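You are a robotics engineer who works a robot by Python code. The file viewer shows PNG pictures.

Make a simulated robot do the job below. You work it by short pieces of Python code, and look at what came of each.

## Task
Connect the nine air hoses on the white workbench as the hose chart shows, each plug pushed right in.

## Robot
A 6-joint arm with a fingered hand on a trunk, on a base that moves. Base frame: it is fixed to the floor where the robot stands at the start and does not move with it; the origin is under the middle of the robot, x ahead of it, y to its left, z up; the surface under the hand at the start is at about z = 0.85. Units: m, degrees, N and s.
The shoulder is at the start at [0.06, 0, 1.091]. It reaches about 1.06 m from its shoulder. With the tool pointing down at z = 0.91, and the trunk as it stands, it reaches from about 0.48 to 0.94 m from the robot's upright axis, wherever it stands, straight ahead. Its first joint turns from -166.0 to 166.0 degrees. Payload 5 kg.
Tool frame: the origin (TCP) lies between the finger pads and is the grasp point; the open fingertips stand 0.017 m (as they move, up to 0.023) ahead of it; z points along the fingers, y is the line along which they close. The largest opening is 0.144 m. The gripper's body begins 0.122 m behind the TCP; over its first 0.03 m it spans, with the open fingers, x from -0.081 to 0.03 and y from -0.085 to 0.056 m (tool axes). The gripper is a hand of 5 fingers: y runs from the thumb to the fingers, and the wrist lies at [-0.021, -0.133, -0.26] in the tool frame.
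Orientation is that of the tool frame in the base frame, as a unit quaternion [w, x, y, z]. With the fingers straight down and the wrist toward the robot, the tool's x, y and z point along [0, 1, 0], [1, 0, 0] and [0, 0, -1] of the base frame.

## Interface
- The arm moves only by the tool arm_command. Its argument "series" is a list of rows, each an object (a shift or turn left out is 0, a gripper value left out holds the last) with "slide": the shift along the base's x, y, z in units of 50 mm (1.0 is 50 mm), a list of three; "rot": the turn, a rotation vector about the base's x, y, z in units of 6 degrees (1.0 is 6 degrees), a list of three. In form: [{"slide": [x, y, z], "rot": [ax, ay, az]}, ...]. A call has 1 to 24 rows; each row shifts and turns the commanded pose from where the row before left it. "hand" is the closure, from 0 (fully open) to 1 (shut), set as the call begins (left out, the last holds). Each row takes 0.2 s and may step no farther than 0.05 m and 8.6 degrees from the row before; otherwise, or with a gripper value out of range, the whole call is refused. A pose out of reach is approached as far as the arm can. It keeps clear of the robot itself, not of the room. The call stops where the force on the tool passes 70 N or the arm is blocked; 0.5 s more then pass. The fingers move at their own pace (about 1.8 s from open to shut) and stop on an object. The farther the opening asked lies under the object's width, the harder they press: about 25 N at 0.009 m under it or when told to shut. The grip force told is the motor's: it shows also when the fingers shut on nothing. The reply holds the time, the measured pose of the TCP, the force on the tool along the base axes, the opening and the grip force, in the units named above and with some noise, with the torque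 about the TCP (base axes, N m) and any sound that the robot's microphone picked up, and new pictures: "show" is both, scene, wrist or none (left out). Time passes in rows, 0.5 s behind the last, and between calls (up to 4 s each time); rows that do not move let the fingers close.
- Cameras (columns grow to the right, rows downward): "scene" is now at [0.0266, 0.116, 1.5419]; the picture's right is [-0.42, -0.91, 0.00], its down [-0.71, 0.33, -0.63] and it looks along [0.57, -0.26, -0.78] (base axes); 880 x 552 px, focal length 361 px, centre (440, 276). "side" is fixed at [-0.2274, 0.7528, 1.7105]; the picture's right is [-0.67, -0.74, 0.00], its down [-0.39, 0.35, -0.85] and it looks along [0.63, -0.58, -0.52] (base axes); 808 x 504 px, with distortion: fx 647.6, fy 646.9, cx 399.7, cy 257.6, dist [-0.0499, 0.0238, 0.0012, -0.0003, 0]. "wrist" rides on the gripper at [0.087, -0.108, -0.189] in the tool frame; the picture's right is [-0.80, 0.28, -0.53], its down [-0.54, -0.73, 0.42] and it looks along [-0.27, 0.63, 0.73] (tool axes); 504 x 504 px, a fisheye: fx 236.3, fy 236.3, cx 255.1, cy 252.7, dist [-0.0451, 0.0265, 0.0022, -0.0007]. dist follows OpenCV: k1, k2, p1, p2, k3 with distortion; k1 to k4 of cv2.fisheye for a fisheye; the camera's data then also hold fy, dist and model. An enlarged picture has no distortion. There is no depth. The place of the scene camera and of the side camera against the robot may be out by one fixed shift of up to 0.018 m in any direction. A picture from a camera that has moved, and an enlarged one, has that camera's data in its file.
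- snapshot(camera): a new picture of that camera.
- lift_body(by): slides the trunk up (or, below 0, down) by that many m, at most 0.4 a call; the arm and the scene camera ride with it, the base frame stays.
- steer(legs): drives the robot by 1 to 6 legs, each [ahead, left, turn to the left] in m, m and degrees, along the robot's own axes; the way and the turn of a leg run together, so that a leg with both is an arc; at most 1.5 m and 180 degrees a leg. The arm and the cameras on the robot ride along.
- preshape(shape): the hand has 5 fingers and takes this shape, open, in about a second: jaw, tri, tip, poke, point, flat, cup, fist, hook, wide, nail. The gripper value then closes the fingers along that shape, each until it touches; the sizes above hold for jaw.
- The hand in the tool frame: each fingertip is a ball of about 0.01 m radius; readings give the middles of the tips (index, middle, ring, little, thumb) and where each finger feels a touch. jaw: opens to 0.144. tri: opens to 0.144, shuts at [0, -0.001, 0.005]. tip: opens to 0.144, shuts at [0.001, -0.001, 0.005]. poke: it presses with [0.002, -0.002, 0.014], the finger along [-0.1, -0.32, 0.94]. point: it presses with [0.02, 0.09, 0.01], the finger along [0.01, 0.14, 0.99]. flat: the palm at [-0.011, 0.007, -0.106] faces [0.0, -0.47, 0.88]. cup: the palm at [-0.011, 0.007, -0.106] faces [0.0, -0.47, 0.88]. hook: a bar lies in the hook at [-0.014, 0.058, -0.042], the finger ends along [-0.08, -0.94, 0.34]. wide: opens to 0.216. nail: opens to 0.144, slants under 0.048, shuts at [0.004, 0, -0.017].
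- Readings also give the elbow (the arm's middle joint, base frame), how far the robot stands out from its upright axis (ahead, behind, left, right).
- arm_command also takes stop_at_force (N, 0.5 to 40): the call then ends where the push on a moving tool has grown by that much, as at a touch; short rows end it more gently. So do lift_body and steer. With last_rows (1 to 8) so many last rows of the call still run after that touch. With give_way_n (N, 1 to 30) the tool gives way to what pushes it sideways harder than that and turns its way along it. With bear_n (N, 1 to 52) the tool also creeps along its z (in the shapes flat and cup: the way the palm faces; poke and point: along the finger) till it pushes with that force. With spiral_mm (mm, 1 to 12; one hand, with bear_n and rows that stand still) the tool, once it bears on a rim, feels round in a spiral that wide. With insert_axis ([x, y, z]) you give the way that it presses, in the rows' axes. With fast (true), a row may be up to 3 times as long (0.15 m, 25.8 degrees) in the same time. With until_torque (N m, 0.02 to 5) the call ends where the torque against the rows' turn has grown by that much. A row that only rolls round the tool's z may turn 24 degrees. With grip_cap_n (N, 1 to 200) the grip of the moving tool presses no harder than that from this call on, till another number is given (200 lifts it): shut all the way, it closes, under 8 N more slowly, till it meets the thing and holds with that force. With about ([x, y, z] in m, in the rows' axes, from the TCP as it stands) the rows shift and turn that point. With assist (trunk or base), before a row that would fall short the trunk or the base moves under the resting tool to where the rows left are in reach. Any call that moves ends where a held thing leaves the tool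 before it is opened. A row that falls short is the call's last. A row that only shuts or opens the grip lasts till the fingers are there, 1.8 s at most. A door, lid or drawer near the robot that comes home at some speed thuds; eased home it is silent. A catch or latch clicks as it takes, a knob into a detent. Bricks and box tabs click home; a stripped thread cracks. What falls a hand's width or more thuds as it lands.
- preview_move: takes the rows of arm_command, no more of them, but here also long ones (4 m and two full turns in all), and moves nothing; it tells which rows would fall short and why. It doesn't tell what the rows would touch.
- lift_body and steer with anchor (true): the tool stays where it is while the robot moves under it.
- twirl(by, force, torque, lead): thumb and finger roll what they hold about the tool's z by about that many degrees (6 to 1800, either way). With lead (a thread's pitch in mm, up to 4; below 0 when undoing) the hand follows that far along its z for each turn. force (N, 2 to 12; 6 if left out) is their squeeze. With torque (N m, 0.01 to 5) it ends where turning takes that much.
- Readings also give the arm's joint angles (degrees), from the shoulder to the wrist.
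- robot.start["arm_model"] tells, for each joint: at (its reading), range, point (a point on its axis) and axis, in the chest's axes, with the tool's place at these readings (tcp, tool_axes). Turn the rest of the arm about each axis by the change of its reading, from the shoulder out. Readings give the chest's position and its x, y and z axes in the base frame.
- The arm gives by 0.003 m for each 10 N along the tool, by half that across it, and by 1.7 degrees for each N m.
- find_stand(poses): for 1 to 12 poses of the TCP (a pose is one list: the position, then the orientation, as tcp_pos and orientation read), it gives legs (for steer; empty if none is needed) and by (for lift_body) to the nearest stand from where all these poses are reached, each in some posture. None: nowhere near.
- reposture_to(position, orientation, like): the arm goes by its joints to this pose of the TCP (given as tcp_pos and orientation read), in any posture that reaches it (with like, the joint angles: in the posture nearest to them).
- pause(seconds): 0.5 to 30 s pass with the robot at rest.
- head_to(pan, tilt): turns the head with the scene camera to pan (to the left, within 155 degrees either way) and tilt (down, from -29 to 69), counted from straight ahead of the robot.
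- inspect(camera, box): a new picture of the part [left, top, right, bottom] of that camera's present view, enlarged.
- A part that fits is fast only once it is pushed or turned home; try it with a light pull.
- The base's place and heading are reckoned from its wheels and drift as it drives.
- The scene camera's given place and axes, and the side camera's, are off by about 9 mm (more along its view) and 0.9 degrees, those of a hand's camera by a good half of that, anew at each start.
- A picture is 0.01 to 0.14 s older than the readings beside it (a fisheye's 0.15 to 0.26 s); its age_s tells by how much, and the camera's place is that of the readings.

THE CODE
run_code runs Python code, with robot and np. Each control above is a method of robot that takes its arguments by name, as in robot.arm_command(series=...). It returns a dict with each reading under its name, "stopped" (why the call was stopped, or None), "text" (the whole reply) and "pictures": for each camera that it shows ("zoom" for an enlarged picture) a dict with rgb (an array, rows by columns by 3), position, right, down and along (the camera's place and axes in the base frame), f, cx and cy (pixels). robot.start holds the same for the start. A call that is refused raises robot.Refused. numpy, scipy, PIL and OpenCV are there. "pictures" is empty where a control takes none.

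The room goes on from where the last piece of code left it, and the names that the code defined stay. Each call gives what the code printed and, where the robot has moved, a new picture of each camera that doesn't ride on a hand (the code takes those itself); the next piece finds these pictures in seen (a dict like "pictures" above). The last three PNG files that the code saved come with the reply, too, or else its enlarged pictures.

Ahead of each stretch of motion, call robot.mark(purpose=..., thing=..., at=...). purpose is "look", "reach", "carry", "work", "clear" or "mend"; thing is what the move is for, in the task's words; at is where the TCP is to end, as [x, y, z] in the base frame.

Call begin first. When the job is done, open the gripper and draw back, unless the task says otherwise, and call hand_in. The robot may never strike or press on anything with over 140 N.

Request:
begin()

```text
The code runs in /workdir/runs/start0.
t: 0.0
tcp_pos: [0.3657, -0.214, 1.2482]
orientation: [0.0, 0.707, 0.707, 0.001]
wrist_force: [1.0, -0.3, 0.1]
torque: [0.02, 0.01, 0.01]
gripper_width: 0.1436
finger_force: 0.2
shape: jaw
fingertips: [[0.0091, 0.0809, 0.005], [-0.0157, 0.0819, 0.0059], [-0.0381, 0.0833, -0.0011], [-0.0606, 0.0792, -0.0263], [-0.0007, -0.0823, 0.0036]]
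joint angles: [53.9, -24.6, 0.0, 108.8, 4.4, 88.4, -82.6]
elbow: [-0.0069, 0.0904, 1.4289]
trunk travel left (down, up): [-0.5, 0.09]
robot x, y, heading: [0.0009, 0.0022, -0.2]
stands out: [0.473, 0.319, 0.319, 0.319]
chest position: [-0.0008, 0.0004, 1.0903]
chest axes: [[1.0, 0.0, 0.0], [0.0, 1.0, -0.0001], [0.0, 0.0001, 1.0]]
head pan, tilt: [-24.7, 51.1]
at 0 s; pictures: scene, side
```

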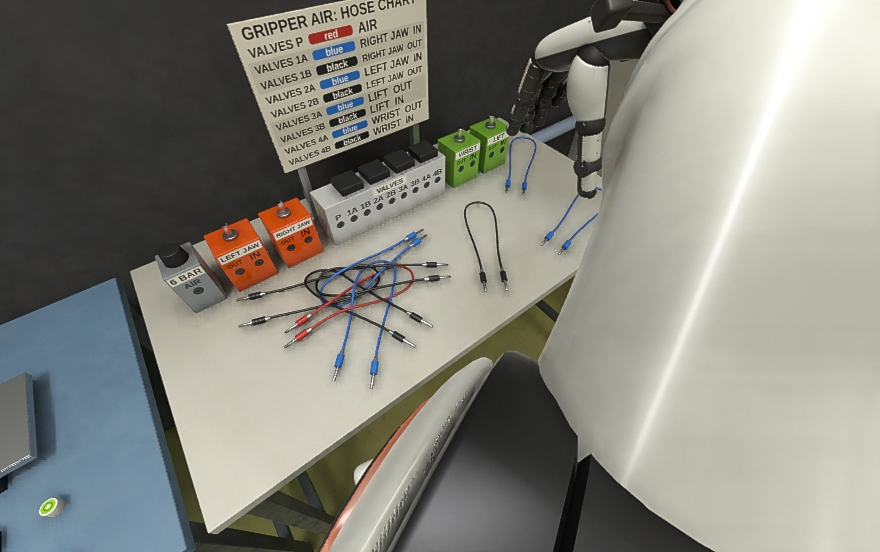

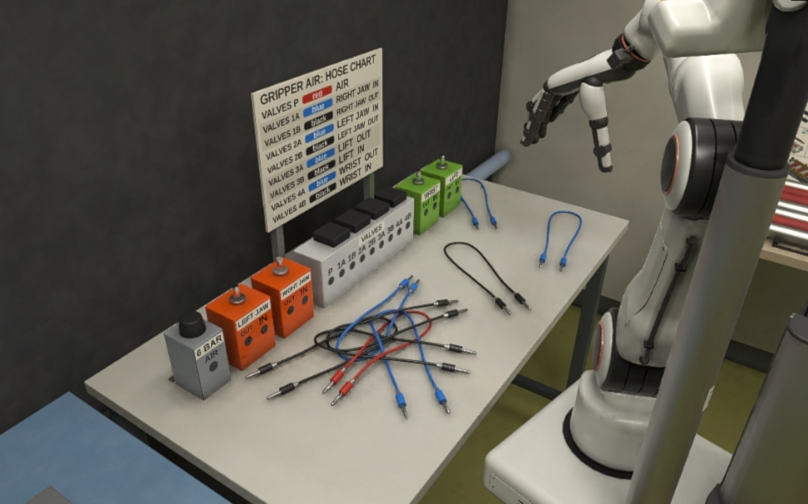

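```python
import numpy as np, json
from PIL import Image
print({k:(v if k not in('pictures','text') else None) for k,v in robot.start.items()})
for c,p in robot.start['pictures'].items():
    print(c,{k:(v if k!='rgb' else v.shape) for k,v in p.items()})
r=robot.inspect(camera='scene',box=[215,0,445,185])
print(r['text']); print({k:(v if k!='rgb' else v.shape) for k,v in r['pictures']['zoom'].items()})
r=robot.inspect(camera='scene',box=[140,170,350,330])
r=robot.inspect(camera='scene',box=[300,100,530,260])
```

```text
{'stopped': None, 'text': None, 't': 0.0, 'tcp_pos': [0.3657, -0.214, 1.2482], 'orientation': [0.0, 0.707, 0.707, 0.001], 'wrist_force': [1.0, -0.3, 0.1], 'torque': [0.02, 0.01, 0.01], 'gripper_width': 0.1436, 'finger_force': 0.2, 'shape': 'jaw', 'fingertips': [[0.0091, 0.0809, 0.005], [-0.0157, 0.0819, 0.0059], [-0.0381, 0.0833, -0.0011], [-0.0606, 0.0792, -0.0263], [-0.0007, -0.0823, 0.0036]], 'joint angles': [53.9, -24.6, 0.0, 108.8, 4.4, 88.4, -82.6], 'elbow': [-0.0069, 0.0904, 1.4289], 'trunk travel left (down, up)': [-0.5, 0.09], 'robot x, y, heading': [0.0009, 0.0022, -0.2], 'stands out': [0.473, 0.319, 0.319, 0.319], 'chest position': [-0.0008, 0.0004, 1.0903], 'chest axes': [[1.0, 0.0, 0.0], [0.0, 1.0, -0.0001], [0.0, 0.0001, 1.0]], 'head pan, tilt': [-24.7, 51.1], 'pictures': None, 'arm_model': {'at': [53.93, -24.64, 0.0, 108.75, 4.4, 88.43, -82.57], 'range': [[-164.0, 164.0], [-84.0, 118.0], [0.0, 0.0], [2.0, 147.0], [-164.0, 164.0], [-164.0, 164.0], [-172.0, 172.0]], 'point': [[0.06, -0.0001, -0.1714], [0.06, -0.0001, 0.0002], [0.0339, 0.0357, 0.0967], [-0.0059, 0.0903, 0.3381], [0.0687, -0.012, 0.3905], [0.2321, -0.2363, 0.4191], [0.2742, -0.2363, 0.3632]], 'axis': [[0.0, 0.0001, -1.0], [0.8083, 0.5888, 0.0], [0.0, 0.0, 0.0], [0.8083, 0.5888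, 0.0], [0.5857, -0.804, 0.1025], [0.9868, 0.1117, 0.1174], [0.6019, 0.0, -0.7986]], 'slides': [False, False, False, False, False, False, False], 'tcp': [0.3654, -0.215, 0.1589], 'tool_axes': [[0.0002, 1.0, 0.0001], [1.0, -0.0002, 0.0001], [0.0001, 0.0001, -1.0]]}}
scene {'position': array([0.0266, 0.116 , 1.5419]), 'right': array([-4.184e-01, -9.083e-01,  1.000e-04]), 'down': array([-0.7067,  0.3255, -0.6281]), 'along': array([ 0.5705, -0.2629, -0.7781]), 'f': 361.2, 'cx': 440.0, 'cy': 276.0, 'age_s': 0.025, 'rgb': (552, 880, 3)}
wrist {'position': array([ 0.2583, -0.1265,  1.4364]), 'right': array([ 0.2841, -0.7968,  0.5332]), 'down': array([-0.7259, -0.5421, -0.4232]), 'along': array([ 0.6263, -0.2668, -0.7325]), 'f': 236.3, 'cx': 255.1, 'cy': 252.7, 'fy': 236.3, 'dist': array([-0.0451,  0.0265,  0.0022, -0.0007]), 'model': 'fisheye', 'age_s': 0.207, 'rgb': (504, 504, 3)}
side {'position': array([-0.2274,  0.7528,  1.7105]), 'right': array([-0.6745, -0.7383,  0.    ]), 'down': array([-0.3855,  0.3522, -0.8529]), 'along': array([ 0.6297, -0.5753, -0.5221]), 'f': 647.6, 'cx': 399.7, 'cy': 257.6, 'fy': 646.9, 'dist': array([-0.0499,  0.0238,  0.0012, -0.0003,  0.    ]), 'model': 'radial', 'age_s': 0.039, 'rgb': (504, 808, 3)}
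2.98 times; it has an f, cx and cy of its own
{'position': array([0.0266, 0.116 , 1.5419]), 'right': array([-4.184e-01, -9.083e-01,  1.000e-04]), 'down': array([-0.7067,  0.3255, -0.6281]), 'along': array([ 0.5705, -0.2629, -0.7781]), 'f': 1077.8, 'cx': 768.2, 'cy': 823.5, 'age_s': 0.025, 'rgb': (552, 880, 3)}
at 0 s; pictures: 002_zoom.png, 003_zoom.png, 004_zoom.png
```

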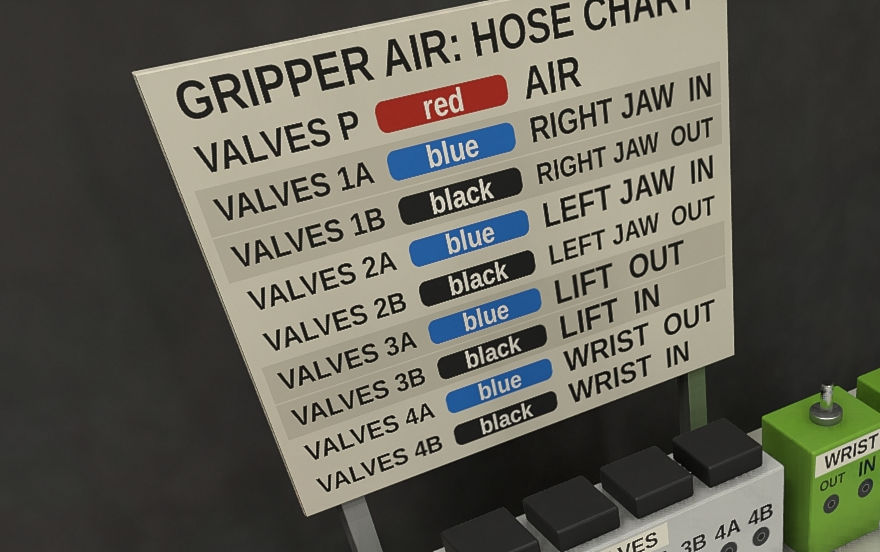

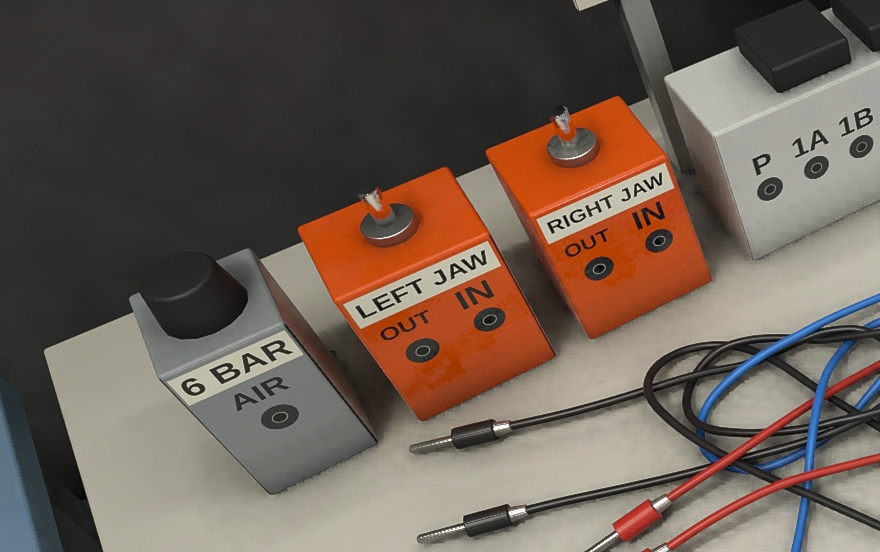

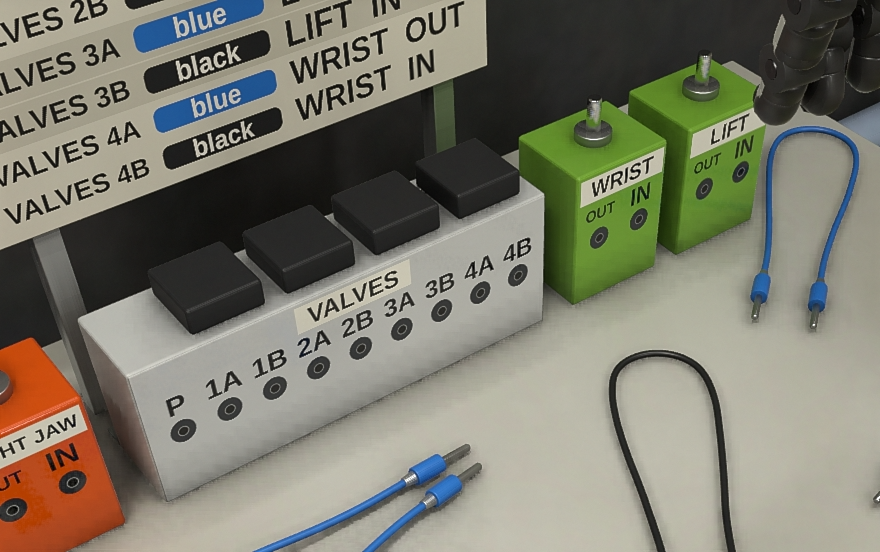

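```python
Z={}
Z['s_heap']=robot.inspect(camera='scene',box=[230,220,470,400])['pictures']['zoom']
Z['d_heap']=robot.inspect(camera='side',box=[235,265,490,425])['pictures']['zoom']
Z['s_right']=robot.inspect(camera='scene',box=[430,120,640,310])['pictures']['zoom']
```

```text
at 0 s; pictures: 005_zoom.png, 006_zoom.png, 007_zoom.png
```

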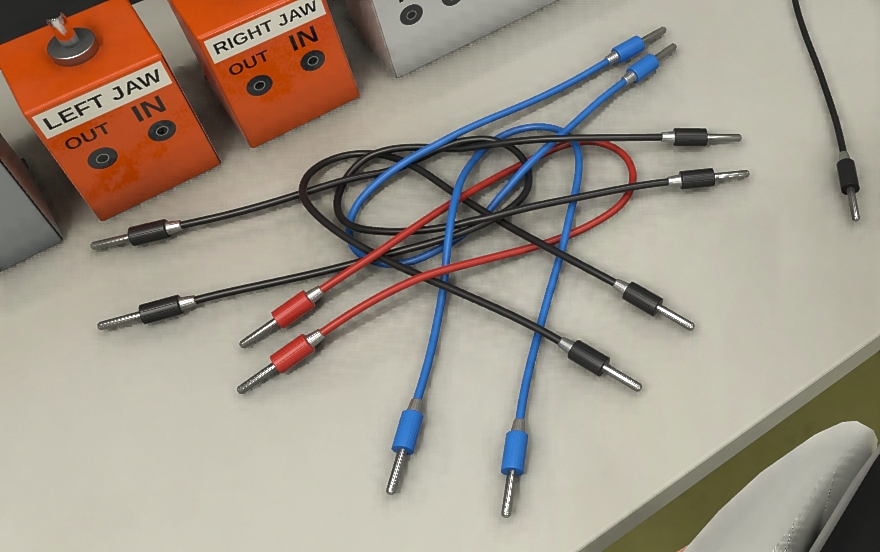

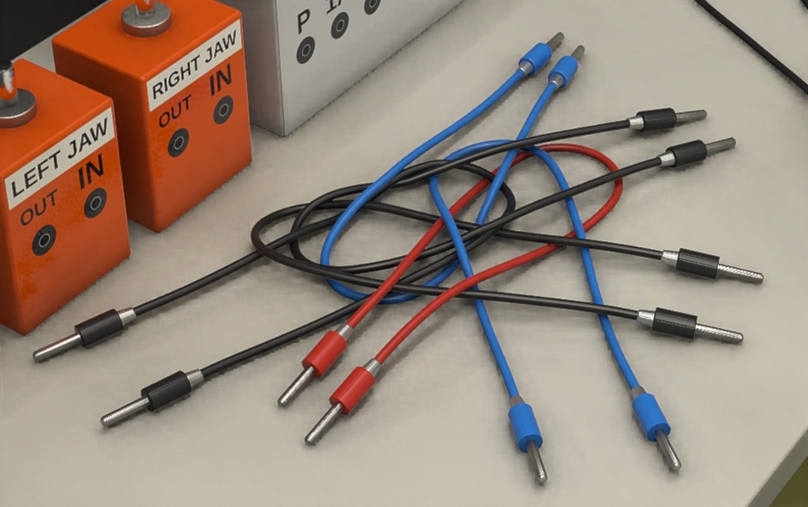

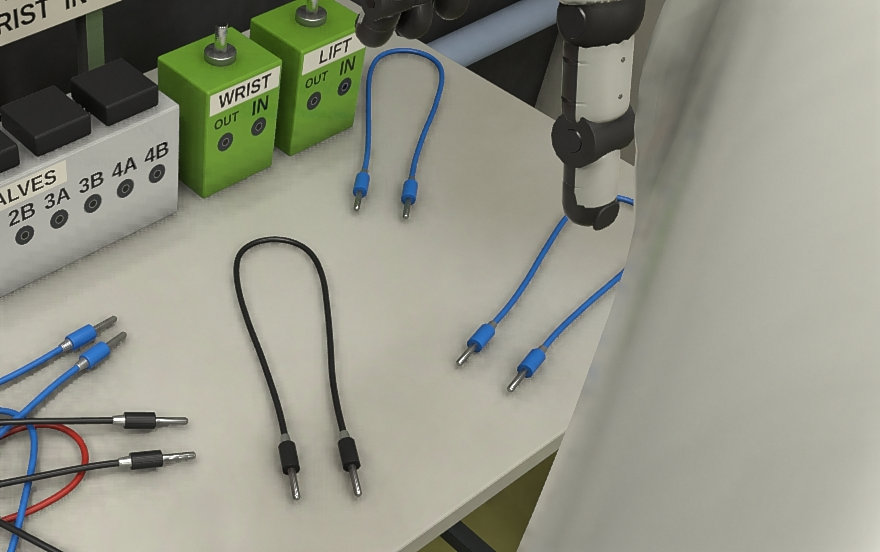

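```python
Z['s_mid']=robot.inspect(camera='scene',box=[290,245,430,335])['pictures']['zoom']
Z['d_mid']=robot.inspect(camera='side',box=[305,295,445,385])['pictures']['zoom']
w=robot.snapshot(camera='wrist')['pictures']['wrist']
Image.fromarray(Z['s_mid']['rgb']).save('a.png');Image.fromarray(Z['d_mid']['rgb']).save('b.png');Image.fromarray(w['rgb']).resize((1008,1008),Image.LANCZOS).save('c.png')
```

```text
at 0 s; pictures: a.png, b.png, c.png
```

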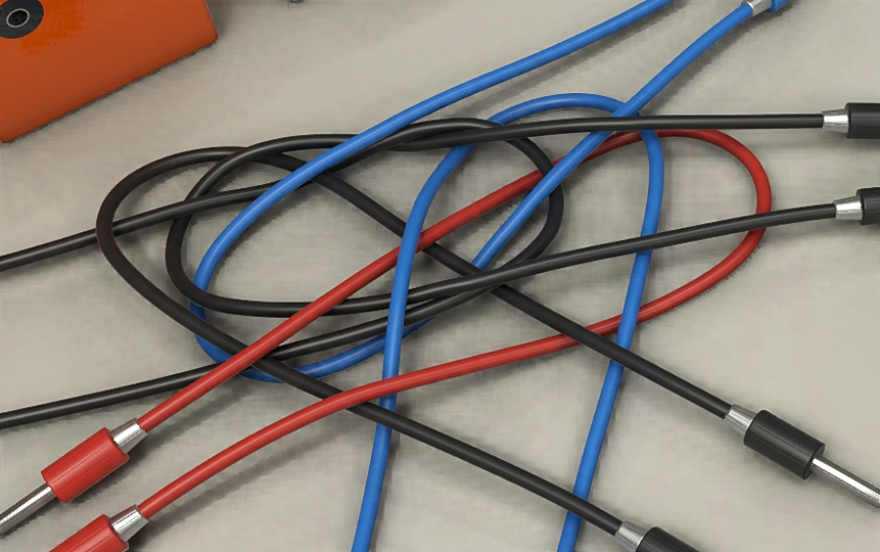

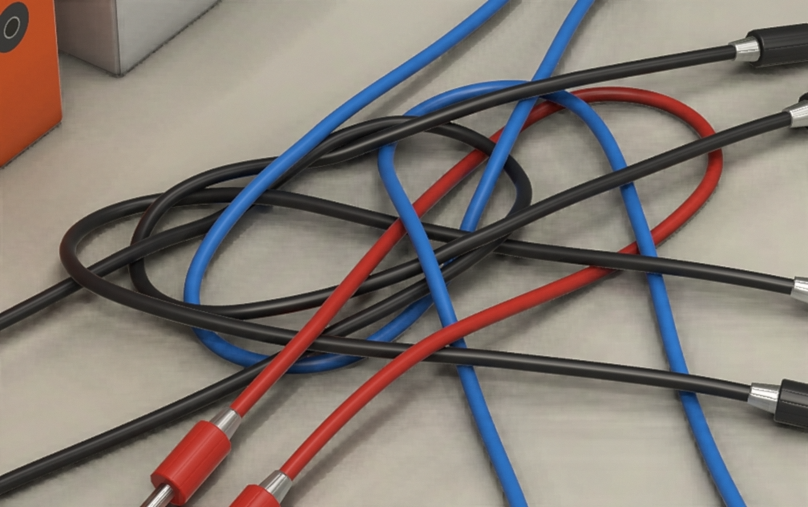

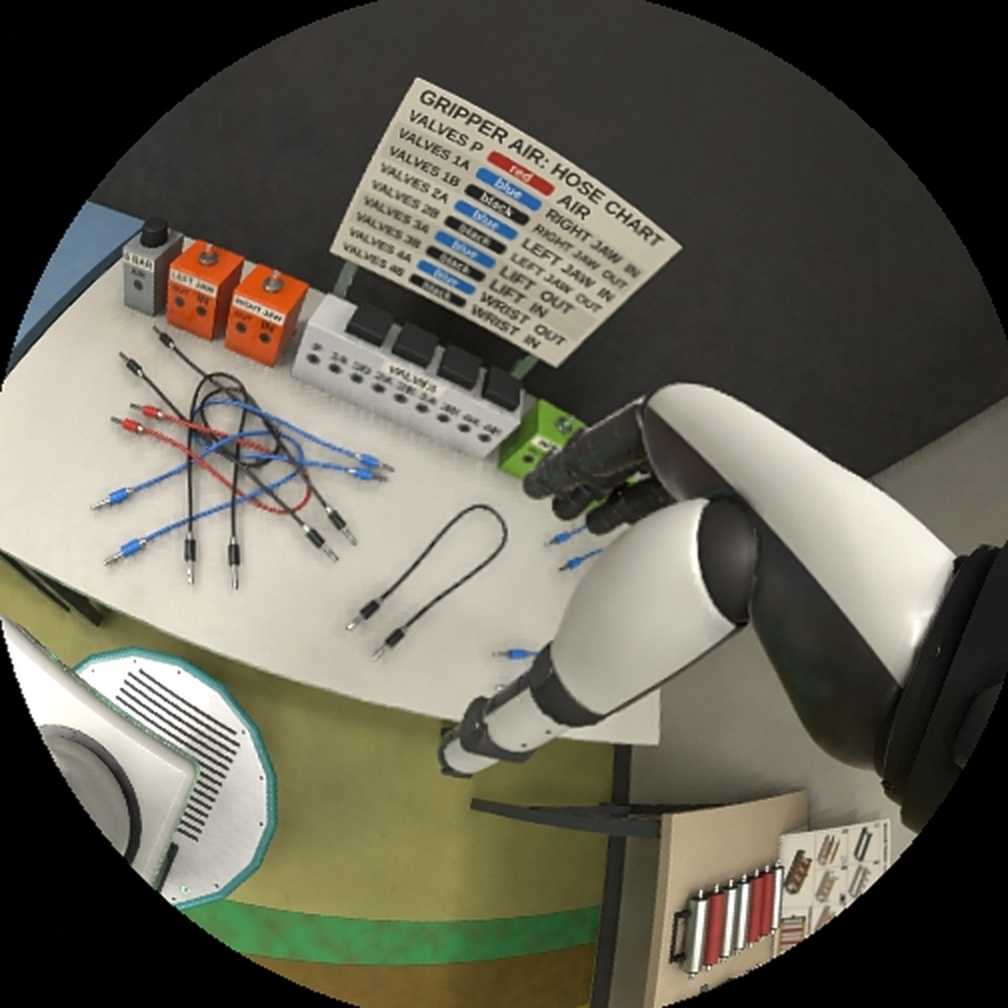

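```python
import cv2
from scipy.spatial.transform import Rotation as Rot
from scipy.optimize import least_squares
from PIL import ImageDraw
np.set_printoptions(precision=4,suppress=True,linewidth=160)
def camR(p): return np.array([p['right'],p['down'],p['along']],float)
def ray(p,uv):
    u,v=uv
    K=np.array([[p['f'],0,p['cx']],[0,p.get('fy',p['f']),p['cy']],[0,0,1]],float)
    m=p.get('model')
    if m=='fisheye':
        x,y=cv2.fisheye.undistortPoints(np.array([[[u,v]]],float),K,np.array(p['dist'],float))[0,0]
    elif m=='radial':
        x,y=cv2.undistortPoints(np.array([[[u,v]]],float),K,np.array(p['dist'],float))[0,0]
    else:
        x,y=(u-K[0,2])/K[0,0],(v-K[1,2])/K[1,1]
    d=camR(p).T@np.array([x,y,1.]); return np.array(p['position'],float),d/np.linalg.norm(d)
def proj(p,X):
    X=np.atleast_2d(np.array(X,float)); Xc=(X-p['position'])@camR(p).T
    K=np.array([[p['f'],0,p['cx']],[0,p.get('fy',p['f']),p['cy']],[0,0,1]],float)
    m=p.get('model')
    if m=='fisheye': uv=cv2.fisheye.projectPoints(Xc[None],np.zeros(3),np.zeros(3),K,np.array(p['dist'],float))[0][0]
    elif m=='radial': uv=cv2.projectPoints(Xc,np.zeros(3),np.zeros(3),K,np.array(p['dist'],float))[0][:,0]
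    else: uv=np.c_[Xc[:,0]/Xc[:,2]*K[0,0]+K[0,2],Xc[:,1]/Xc[:,2]*K[1,1]+K[1,2]]
    return uv if len(uv)>1 else uv[0]
def onplane(p,uv,z,ax=2):
    o,d=ray(p,uv); return o+d*(z-o[ax])/d[ax]
def tri(*obs):
    A=np.zeros((3,3));b=np.zeros(3);rs=[]
    for p,uv in obs:
        o,d=ray(p,uv);M=np.eye(3)-np.outer(d,d);A+=M;b+=M@o;rs.append((o,M))
    X=np.linalg.solve(A,b); return X,[round(float(np.linalg.norm(M@(X-o))),4) for o,M in rs]
def zoom(cam,box): 
    return robot.inspect(camera=cam,box=[int(b) for b in box])['pictures']['zoom']
def save(p,name,scale=1):
    im=Image.fromarray(p['rgb'] if isinstance(p,dict) else p)
    if scale!=1: im=im.resize((int(im.width*scale),int(im.height*scale)),Image.LANCZOS)
    im.save(name)
S0=robot.start['pictures']
Z['s_pl']=zoom('scene',[165,215,335,320]);Z['s_pm']=zoom('scene',[320,155,450,245]);Z['s_pr']=zoom('scene',[425,110,555,200])
Z['d_pl']=zoom('side',[160,270,330,400]);Z['d_pm']=zoom('side',[310,200,440,310]);Z['d_pr']=zoom('side',[390,150,520,240])
for k in ['s_pl','s_pm','s_pr']: save(Z[k],k+'.png')
```

```text
at 0 s; pictures: s_pl.png, s_pm.png, s_pr.png
```

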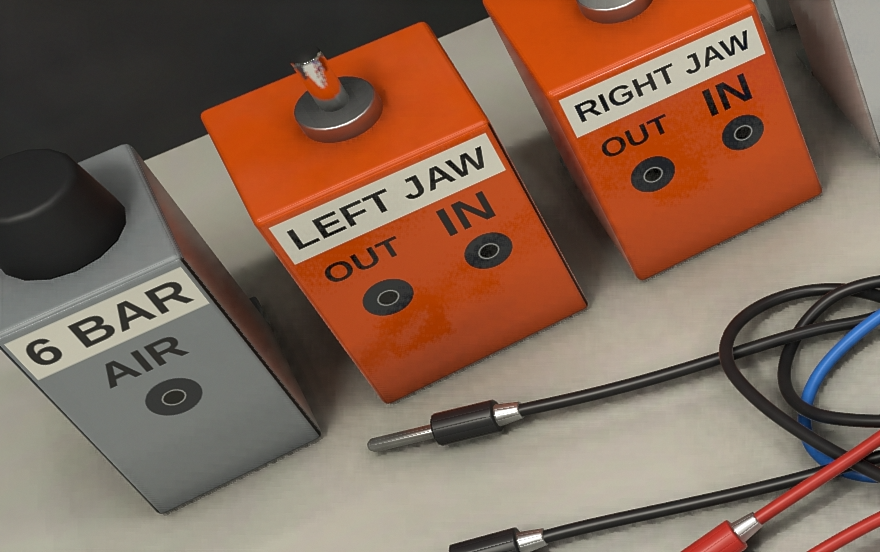

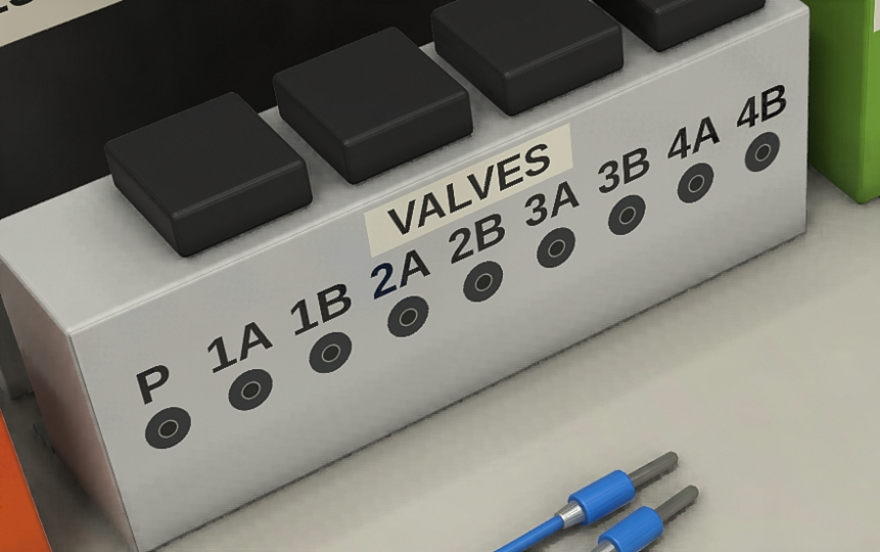

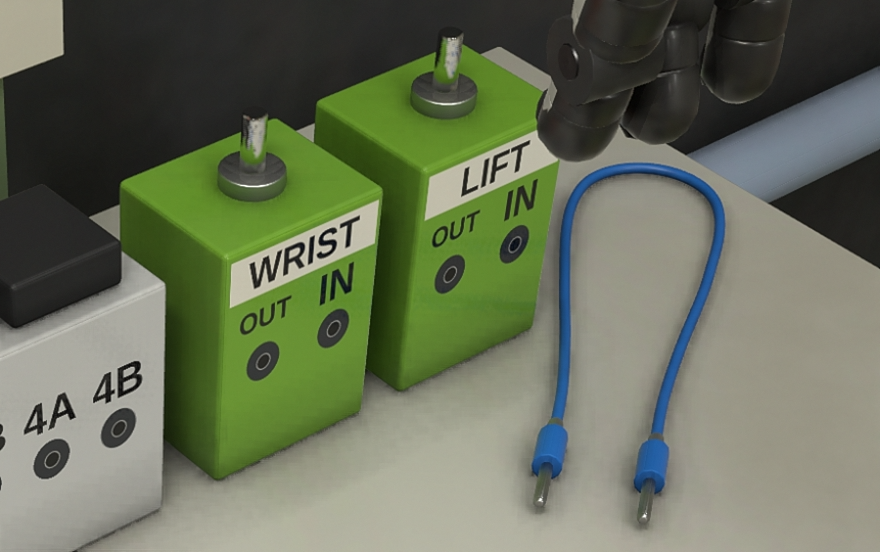

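```python
for k in ['d_pl','d_pm','d_pr']: save(Z[k],k+'.png')
```

```text
at 0 s; pictures: d_pl.png, d_pm.png, d_pr.png
```

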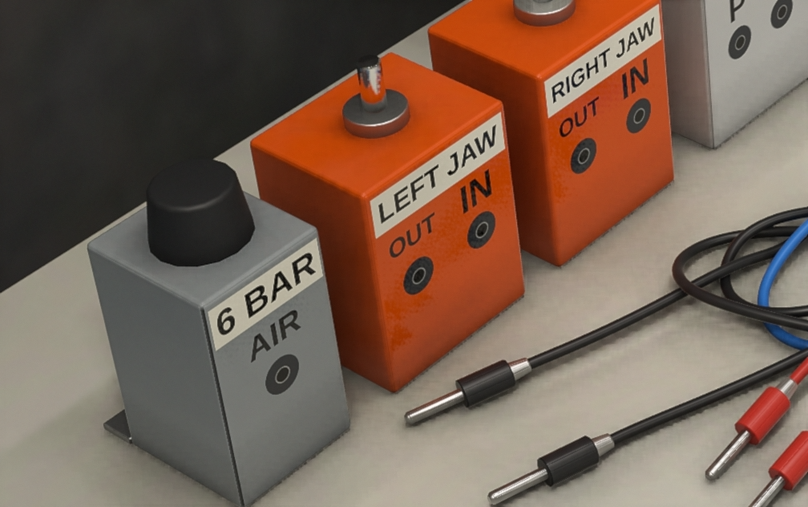

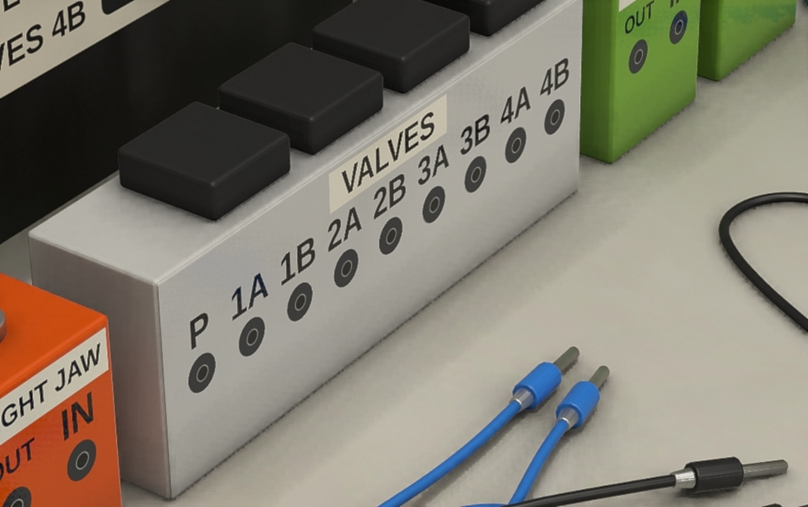

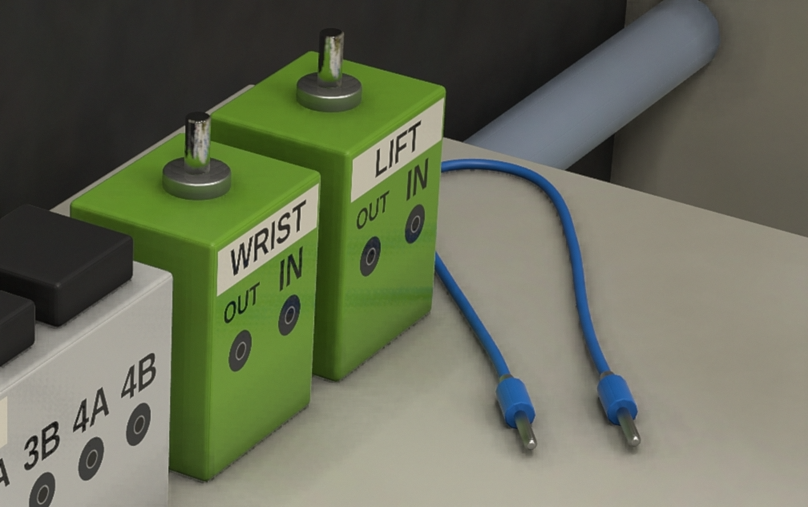

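```python
PO={
'AIR':[('s_pl',(174,397)),('d_pl',(282,374))],
'LJO':[('s_pl',(388,297)),('d_pl',(418.5,275))],
'LJI':[('s_pl',(488.5,250.5)),('d_pl',(481.5,229.5))],
'RJO':[('s_pl',(652.5,174)),('d_pl',(583,155.5))],
'RJI':[('s_pl',(743,132)),('d_pl',(639,115.5))],
'P':[('s_pm',(168,428)),('d_pm',(202,372.5))],
'1A':[('s_pm',(250.5,389.5)),('d_pm',(252,336.5))],
'1B':[('s_pm',(330.5,352.5)),('d_pm',(300,301.5))],
'2A':[('s_pm',(408,316.5)),('d_pm',(346,268))],
'2B':[('s_pm',(483,281.5)),('d_pm',(390.5,235.5))],
'3A':[('s_pm',(556,247.5)),('d_pm',(433.5,204.5))],
'3B':[('s_pm',(626.5,215)),('d_pm',(475.5,174))],
'4A':[('s_pm',(695,183)),('d_pm',(515.5,145))],
'4B':[('s_pm',(762,152)),('d_pm',(554.5,116.5))],
'WO':[('s_pr',(263,360.5)),('d_pr',(240,350.5))],
'WI':[('s_pr',(333,328)),('d_pr',(289,315))],
'LO':[('s_pr',(450,273.5)),('d_pr',(370.5,256))],
'LI':[('s_pr',(514.5,243.5)),('d_pr',(415,223.5))],
}
for k,o in PO.items():
    print(k,*tri(*[(Z[a],b) for a,b in o]))
TIP={
'k1a':[('s_heap',(92,245)),('d_heap',(35,357))],
'k1b':[('s_heap',(99,326)),('d_heap',(104,422))],
'ra':[('s_heap',(242,344)),('d_heap',(281,403))],
'rb':[('s_heap',(240,390)),('d_heap',(308,442))],
'b1a':[('s_heap',(391,491)),('d_heap',(542,482))],
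'b1b':[('s_heap',(506,514)),('d_heap',(676,469))],
'k2a':[('s_heap',(640,388)),('d_heap',(742,339))],
'k2b':[('s_heap',(693,326)),('d_heap',(762,278))],
'k3a':[('s_heap',(748,174)),('d_heap',(734,142))],
'k3b':[('s_heap',(741,138)),('d_heap',(705,114))],
'b2a':[('s_heap',(675,46)),('d_heap',(581,48))],
'b2b':[('s_heap',(664,30)),('d_heap',(561,36))],
}
for k,o in TIP.items():
    print(k,*tri(*[(Z[a],b) for a,b in o]))
```

```text
AIR [0.6683 0.3945 0.9195] [0.0043, 0.0043]
LJO [0.6884 0.3082 0.9198] [0.0048, 0.0048]
LJI [0.6986 0.2651 0.9196] [0.0051, 0.0051]
RJO [0.7165 0.1906 0.9193] [0.0056, 0.0056]
RJI [0.7266 0.1471 0.9191] [0.0058, 0.0058]
P [0.7472 0.0625 0.9185] [0.0064, 0.0064]
1A [0.7562 0.025  0.9182] [0.0066, 0.0066]
1B [ 0.7653 -0.0125  0.9179] [0.0069, 0.0069]
2A [ 0.7749 -0.0501  0.9173] [0.0072, 0.0072]
2B [ 0.7843 -0.0878  0.9169] [0.0074, 0.0074]
3A [ 0.7941 -0.1258  0.916 ] [0.0076, 0.0076]
3B [ 0.8027 -0.1632  0.9161] [0.0079, 0.0079]
4A [ 0.8125 -0.2012  0.9153] [0.0081, 0.0081]
4B [ 0.8221 -0.2394  0.9147] [0.0084, 0.0084]
WO [ 0.8458 -0.3275  0.9117] [0.0088, 0.0088]
WI [ 0.8575 -0.3722  0.9106] [0.0091, 0.0091]
LO [ 0.8782 -0.4507  0.9084] [0.0095, 0.0095]
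LI [ 0.8904 -0.4963  0.907 ] [0.0098, 0.0098]
k1a [0.6587 0.3404 0.8654] [0.0039, 0.0039]
k1b [0.5795 0.3415 0.869 ] [0.0038, 0.0038]
ra [0.526  0.2535 0.865 ] [0.0041, 0.0041]
rb [0.49   0.261  0.8648] [0.0039, 0.0039]
b1a [0.3734 0.1852 0.8694] [0.0032, 0.0032]
b1b [0.3278 0.1237 0.8715] [0.0035, 0.0035]
k2a [0.3754 0.0148 0.8708] [0.0048, 0.0048]
k2b [ 0.4053 -0.0373  0.8705] [0.0053, 0.0053]
k3a [ 0.5158 -0.133   0.8687] [0.0068, 0.0068]
k3b [ 0.5546 -0.1454  0.8656] [0.0073, 0.0073]
b2a [ 0.6771 -0.1404  0.8631] [0.0079, 0.0079]
b2b [ 0.698  -0.1391  0.8644] [0.0077, 0.0077]
at 0 s; pictures: none, as the robot has not moved
```

```python
Z['d_hand']=zoom('side',[490,0,790,190]);Z['d_chart']=zoom('side',[200,30,520,270]);Z['d_rob']=zoom('side',[450,150,808,504])
for k in ['d_hand','d_chart','d_rob']: save(Z[k],k+'.png')
```

```text
at 0 s; pictures: d_hand.png, d_chart.png, d_rob.png
```

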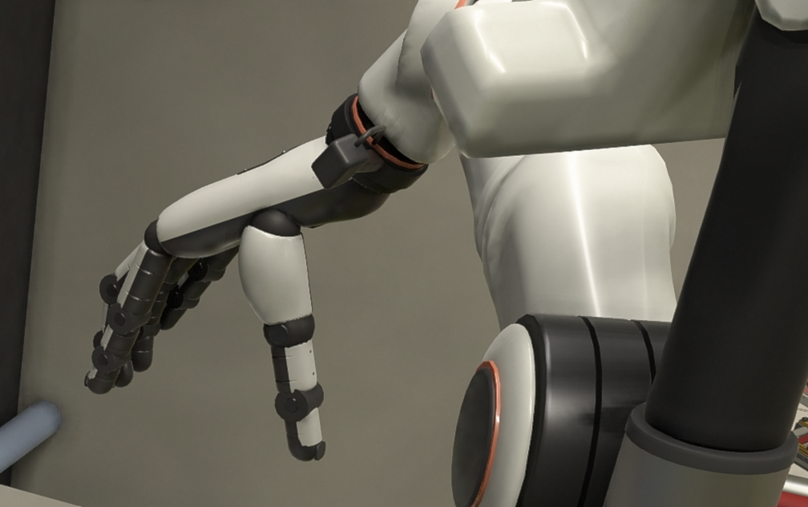

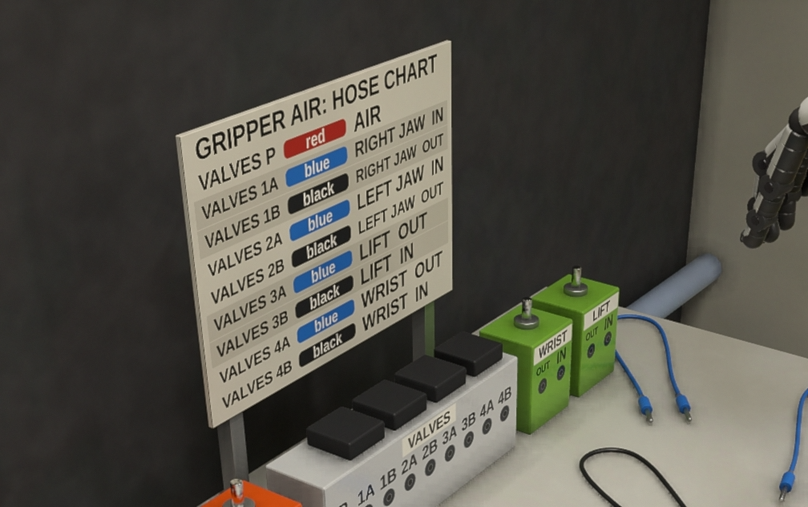

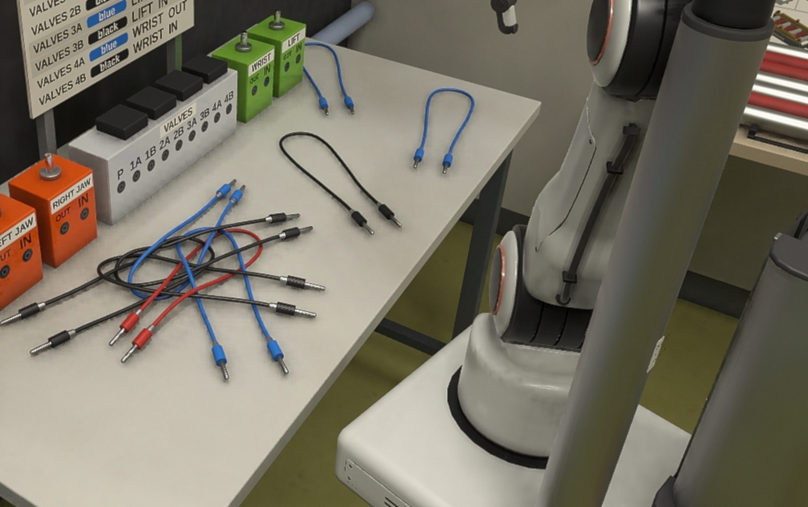

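```python
Z['w_pl']=zoom('wrist',[55,105,175,205]);Z['w_pm']=zoom('wrist',[145,145,285,255]);Z['w_heap']=zoom('wrist',[35,155,215,305])
for k in ['w_pl','w_pm','w_heap']: save(Z[k],k+'.png',2); print({a:(v if a!='rgb' else v.shape) for a,v in Z[k].items()})
```

```text
{'position': array([ 0.2583, -0.1265,  1.4364]), 'right': array([ 0.2841, -0.7968,  0.5332]), 'down': array([-0.7259, -0.5421, -0.4232]), 'along': array([ 0.6263, -0.2668, -0.7325]), 'f': 456.2, 'cx': 668.2, 'cy': 547.4, 'age_s': 0.207, 'rgb': (504, 504, 3)}
{'position': array([ 0.2583, -0.1265,  1.4364]), 'right': array([ 0.2841, -0.7968,  0.5332]), 'down': array([-0.7259, -0.5421, -0.4232]), 'along': array([ 0.6263, -0.2668, -0.7325]), 'f': 725.5, 'cx': 403.4, 'cy': 445.5, 'age_s': 0.207, 'rgb': (504, 504, 3)}
{'position': array([ 0.2583, -0.1265,  1.4364]), 'right': array([ 0.2841, -0.7968,  0.5332]), 'down': array([-0.7259, -0.5421, -0.4232]), 'along': array([ 0.6263, -0.2668, -0.7325]), 'f': 367.8, 'cx': 567.1, 'cy': 315.1, 'age_s': 0.207, 'rgb': (504, 504, 3)}
at 0 s; pictures: w_pl.png, w_pm.png, w_heap.png
```

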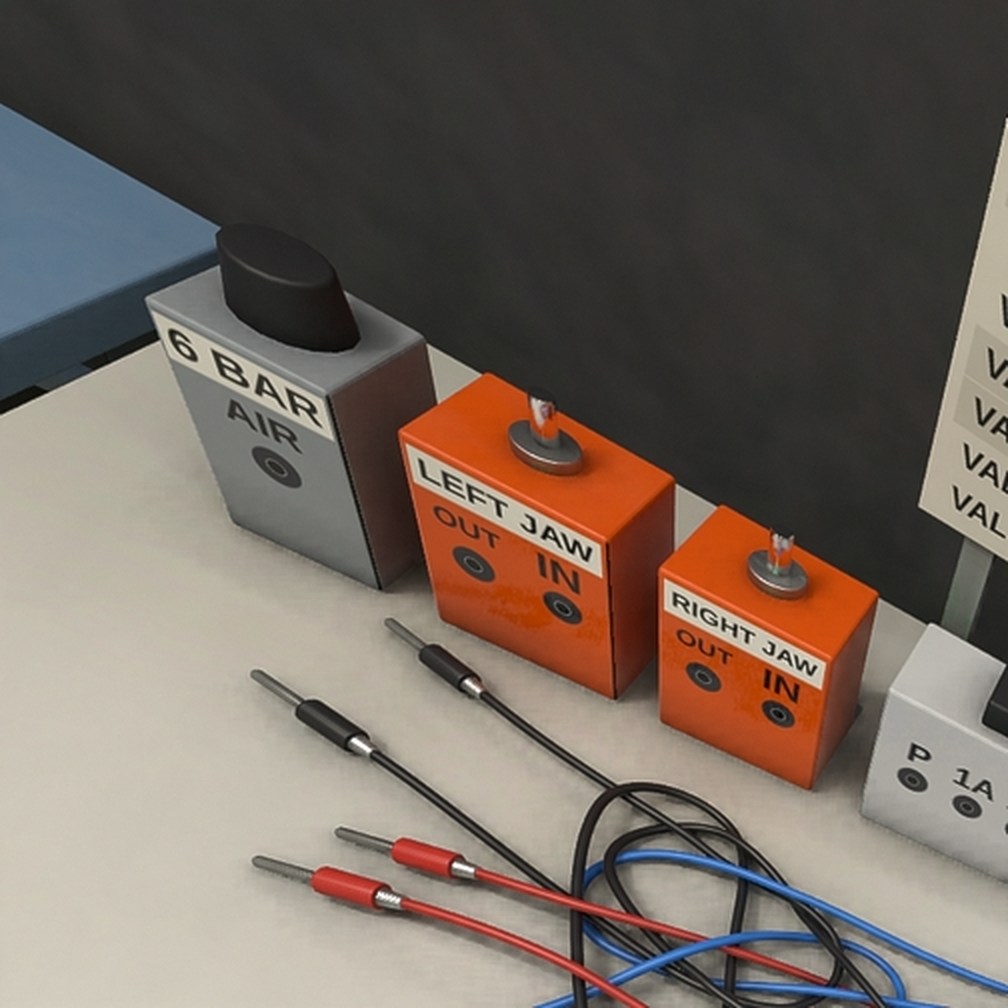

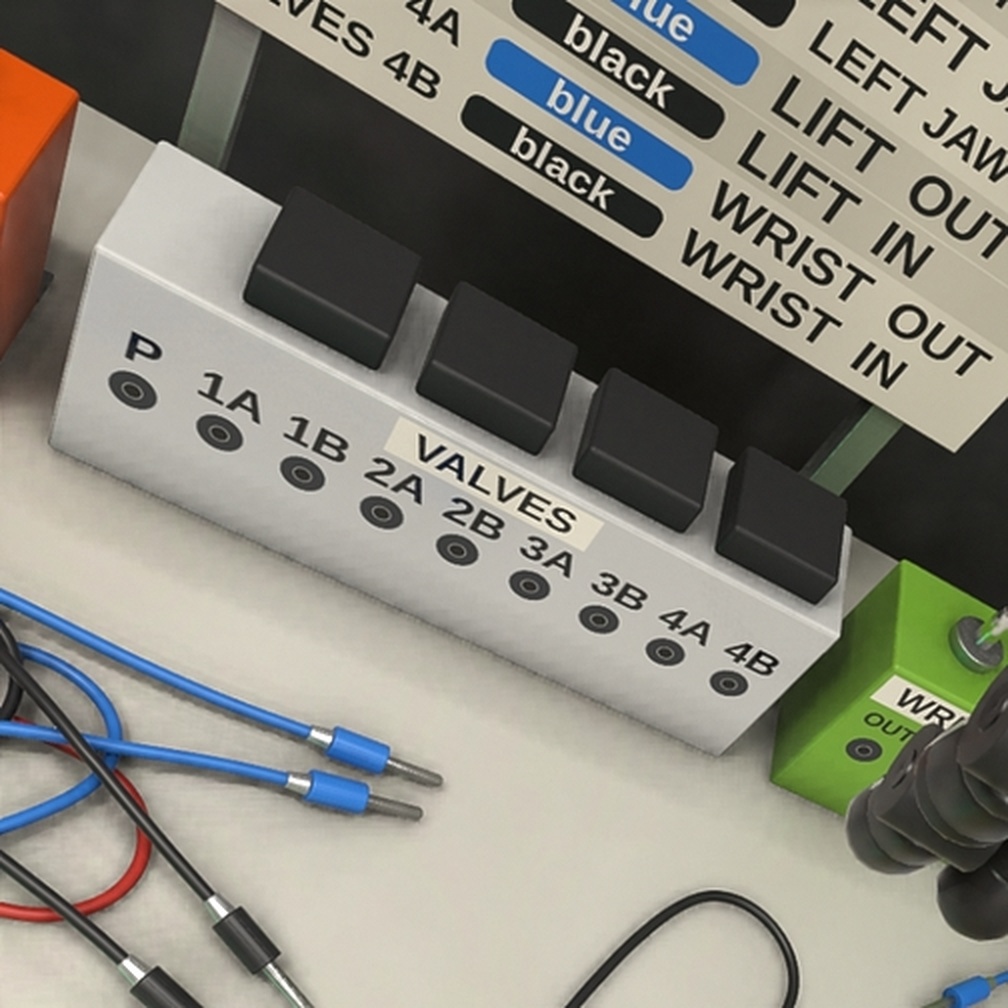

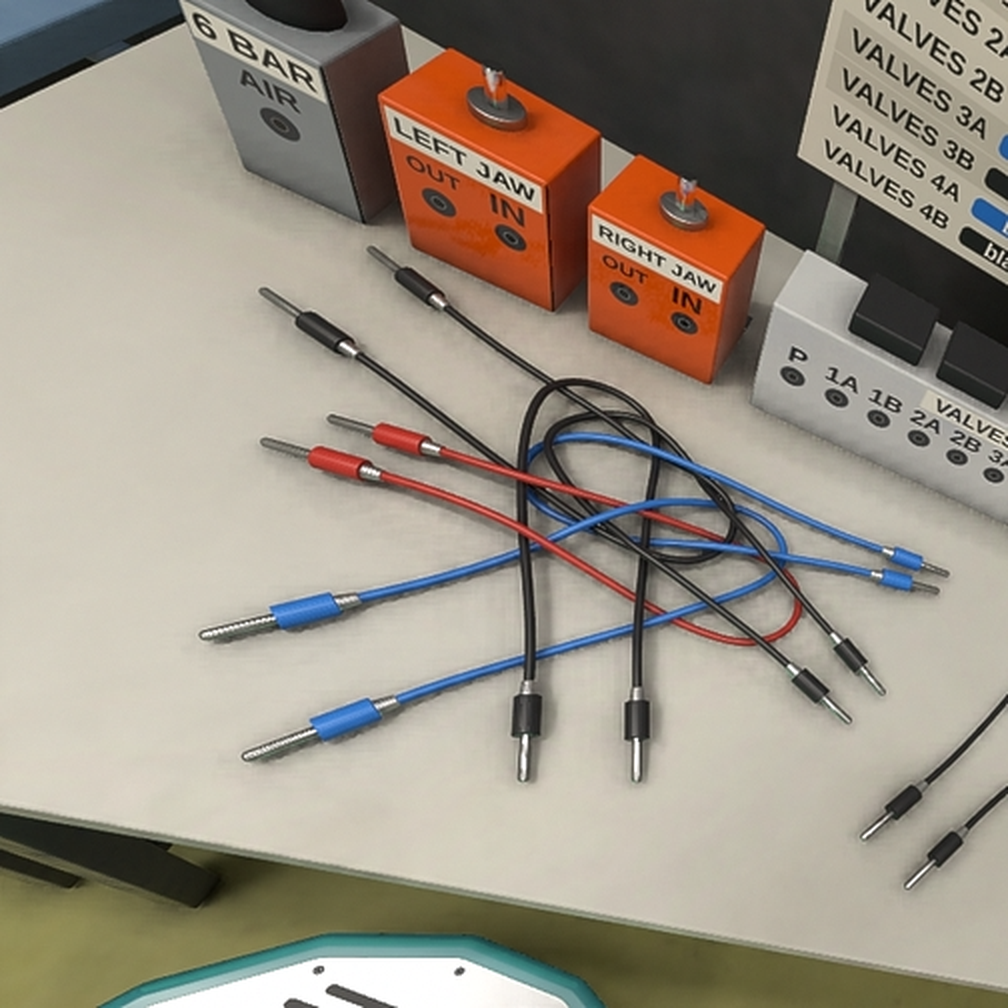

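```python
def h(u,v): return ((u+0.5)/2-0.5,(v+0.5)/2-0.5)
W={'AIR':('w_pl',h(277,466)),'LJO':('w_pl',h(474,564)),'LJI':('w_pl',h(563,607)),'RJO':('w_pl',h(703,676)),'RJI':('w_pl',h(778,714)),
'P':('w_pm',h(132.5,390)),'1A':('w_pm',h(219.5,433)),'1B':('w_pm',h(302.5,473)),'2A':('w_pm',h(381.5,512)),'2B':('w_pm',h(457.5,549)),'3A':('w_pm',h(529.5,585)),'3B':('w_pm',h(599,619)),'4A':('w_pm',h(665.5,652)),'4B':('w_pm',h(729,683)),'WO':('w_pm',h(863.5,749))}
for k in W: PO[k]=PO[k][:2]+[W[k]]
WT={'k1a':(370,249),'k1b':(263,291),'ra':(331,418),'rb':(264,441),'b1a':(203,635),'b1b':(246,757),'k2a':(524,778),'k2b':(637,778),'k3a':(849,720),'k3b':(883,691),'b2a':(936,590),'b2b':(946,572)}
for k in WT: TIP[k]=TIP[k][:2]+[('w_heap',h(*WT[k]))]
OTH={'vbl':[('s_pm',(139,553)),('d_pm',(171,498)),('w_pm',h(52,447))],
'vbr':[('s_pm',(806,234)),('d_pm',(578,190)),('w_pm',h(721,754))],
'vtl':[('s_pm',(72,333)),('d_pm',(159,285)),('w_pm',h(94,249))],
'airbr':[('s_pl',(320,437)),('d_pl',(350,427)),('w_pl',h(383,590))],
'ljbr':[('s_pl',(588,308)),('d_pl',(525,294)),('w_pl',h(616,698))],
'ljbl':[('s_pl',(388,404)),('d_pl',(395,392)),('w_pl',h(441,621))],
'chbl':[('S_scene',(285,173)),('d_chart',(213,428)),('w_pl',h(919,507))],
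'chbr':[('S_scene',(428.5,119)),('d_chart',(453,289)),('w_pm',h(956,452))],
'chtl':[('S_scene',(228,25)),('d_chart',(181,137)),('S_wrist',h(417,78))],
}
for c in S0: Z['S_'+c]=S0[c]
def camof(n): return {'s':'scene','d':'side','w':'wrist'}[n[0]] if n[0]!='S' else n[2:]
CAL={c:np.zeros(6) for c in ['scene','side','wrist']}
def corr(p,c6):
    R=camR(p); U,_,Vt=np.linalg.svd(R); R=U@Vt
    q=dict(p); q['position']=np.array(p['position'])+R.T@c6[:3]
    R2=Rot.from_rotvec(c6[3:]).as_matrix().T@R
    q['right'],q['down'],q['along']=R2; return q
names=list(PO)+list(TIP)+list(OTH); ALL={**PO,**TIP,**OTH}
X0=np.array([tri(*[(Z[a],b) for a,b in ALL[k]])[0] for k in names])
cams=['scene','side','wrist']
def res(x):
    C={c:x[6*i:6*i+6] for i,c in enumerate(cams)};X=x[18:].reshape(-1,3);r=[]
    pc={n:corr(Z[n],C[camof(n)]) for n in set(a for k in names for a,b in ALL[k])}
    for i,k in enumerate(names):
        s=0.5 if k in PO else 2.0
        for a,b in ALL[k]: r+=list((proj(pc[a],X[i])-b)/s)
    for c,sp,sr in [('scene',.009,.009),('side',.009,.009),('wrist',.003,.005)]:
        r+=list(C[c][:3]/sp)+list(C[c][3:]/sr)
    zp=X[:18,2]; r+=list((zp-zp.mean())/0.0002)
    zt=X[18:30,2]; r+=list((zt-zt.mean())/0.001)
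    return np.array(r)
sol=least_squares(res,np.r_[np.zeros(18),X0.ravel()],x_scale=0.01)
print(sol.cost,len(sol.fun))
for i,c in enumerate(cams): CAL[c]=sol.x[6*i:6*i+6].copy(); print(c,CAL[c][:3],np.degrees(CAL[c][3:]))
PT=dict(zip(names,sol.x[18:].reshape(-1,3)))
for k in names: print(k,PT[k])
P=np.array([PT[k] for k in PO]); d=np.linalg.svd(P-P.mean(0))[2][0]; d*=np.sign(d[1]); print(d,np.degrees(np.arctan2(-d[0],d[1])))
print((P-P[5])@d, (P-P[5])@np.array([d[1],-d[0],0]))
```

```text
17.293730519408363 276
scene [0.0086 0.0042 0.0064] [-0.1437 -0.1791 -0.4978]
side [-0.0066  0.0074  0.0025] [-0.4987  0.717  -0.302 ]
wrist [ 0.0007 -0.0008 -0.0013] [ 0.1138  0.2721 -0.1311]
AIR [0.661  0.3919 0.903 ]
LJO [0.6814 0.3052 0.903 ]
LJI [0.6915 0.2619 0.903 ]
RJO [0.7092 0.1872 0.903 ]
RJI [0.7191 0.1436 0.903 ]
P [0.739 0.059 0.903]
1A [0.7478 0.0215 0.903 ]
1B [ 0.7565 -0.0159  0.903 ]
2A [ 0.7654 -0.0532  0.903 ]
2B [ 0.7742 -0.0906  0.903 ]
3A [ 0.783 -0.128  0.903]
3B [ 0.7916 -0.1653  0.903 ]
4A [ 0.8004 -0.2026  0.903 ]
4B [ 0.8091 -0.2401  0.903 ]
WO [ 0.829  -0.3249  0.903 ]
WI [ 0.8391 -0.3681  0.903 ]
LO [ 0.8567 -0.4433  0.903 ]
LI [ 0.8669 -0.4865  0.903 ]
k1a [0.6519 0.3374 0.8475]
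k1b [0.5754 0.3383 0.8481]
ra [0.5206 0.2493 0.8468]
rb [0.4847 0.2568 0.8466]
b1a [0.3697 0.1795 0.8475]
b1b [0.325  0.1162 0.8475]
k2a [0.3737 0.0053 0.8471]
k2b [ 0.4037 -0.0473  0.8472]
k3a [ 0.5139 -0.1428  0.8472]
k3b [ 0.5507 -0.1532  0.8471]
b2a [ 0.6699 -0.1452  0.8473]
b2b [ 0.6918 -0.1445  0.8474]
vbl [0.7347 0.085  0.8438]
vbr [ 0.8166 -0.2669  0.8423]
vtl [0.7332 0.0847 0.9668]
airbr [0.6702 0.3592 0.8432]
ljbr [0.6979 0.2378 0.8433]
ljbl [0.6765 0.3295 0.8438]
chbl [0.8417 0.1427 1.0141]
chbr [ 0.937  -0.2701  1.0155]
chtl [0.8418 0.1422 1.3168]
[-0.2281  0.9736  0.    ] 13.187074014764962
[ 0.342   0.2529  0.2084  0.1317  0.087   0.     -0.0384 -0.0768 -0.1152 -0.1536 -0.192  -0.2303 -0.2687 -0.3072 -0.3943 -0.4386 -0.5158 -0.5603] [-0.      0.      0.      0.0001 -0.0001  0.     -0.     -0.      0.      0.0001  0.0001 -0.      0.      0.      0.      0.     -0.      0.    ]
at 0 s; pictures: none, as the robot has not moved
```

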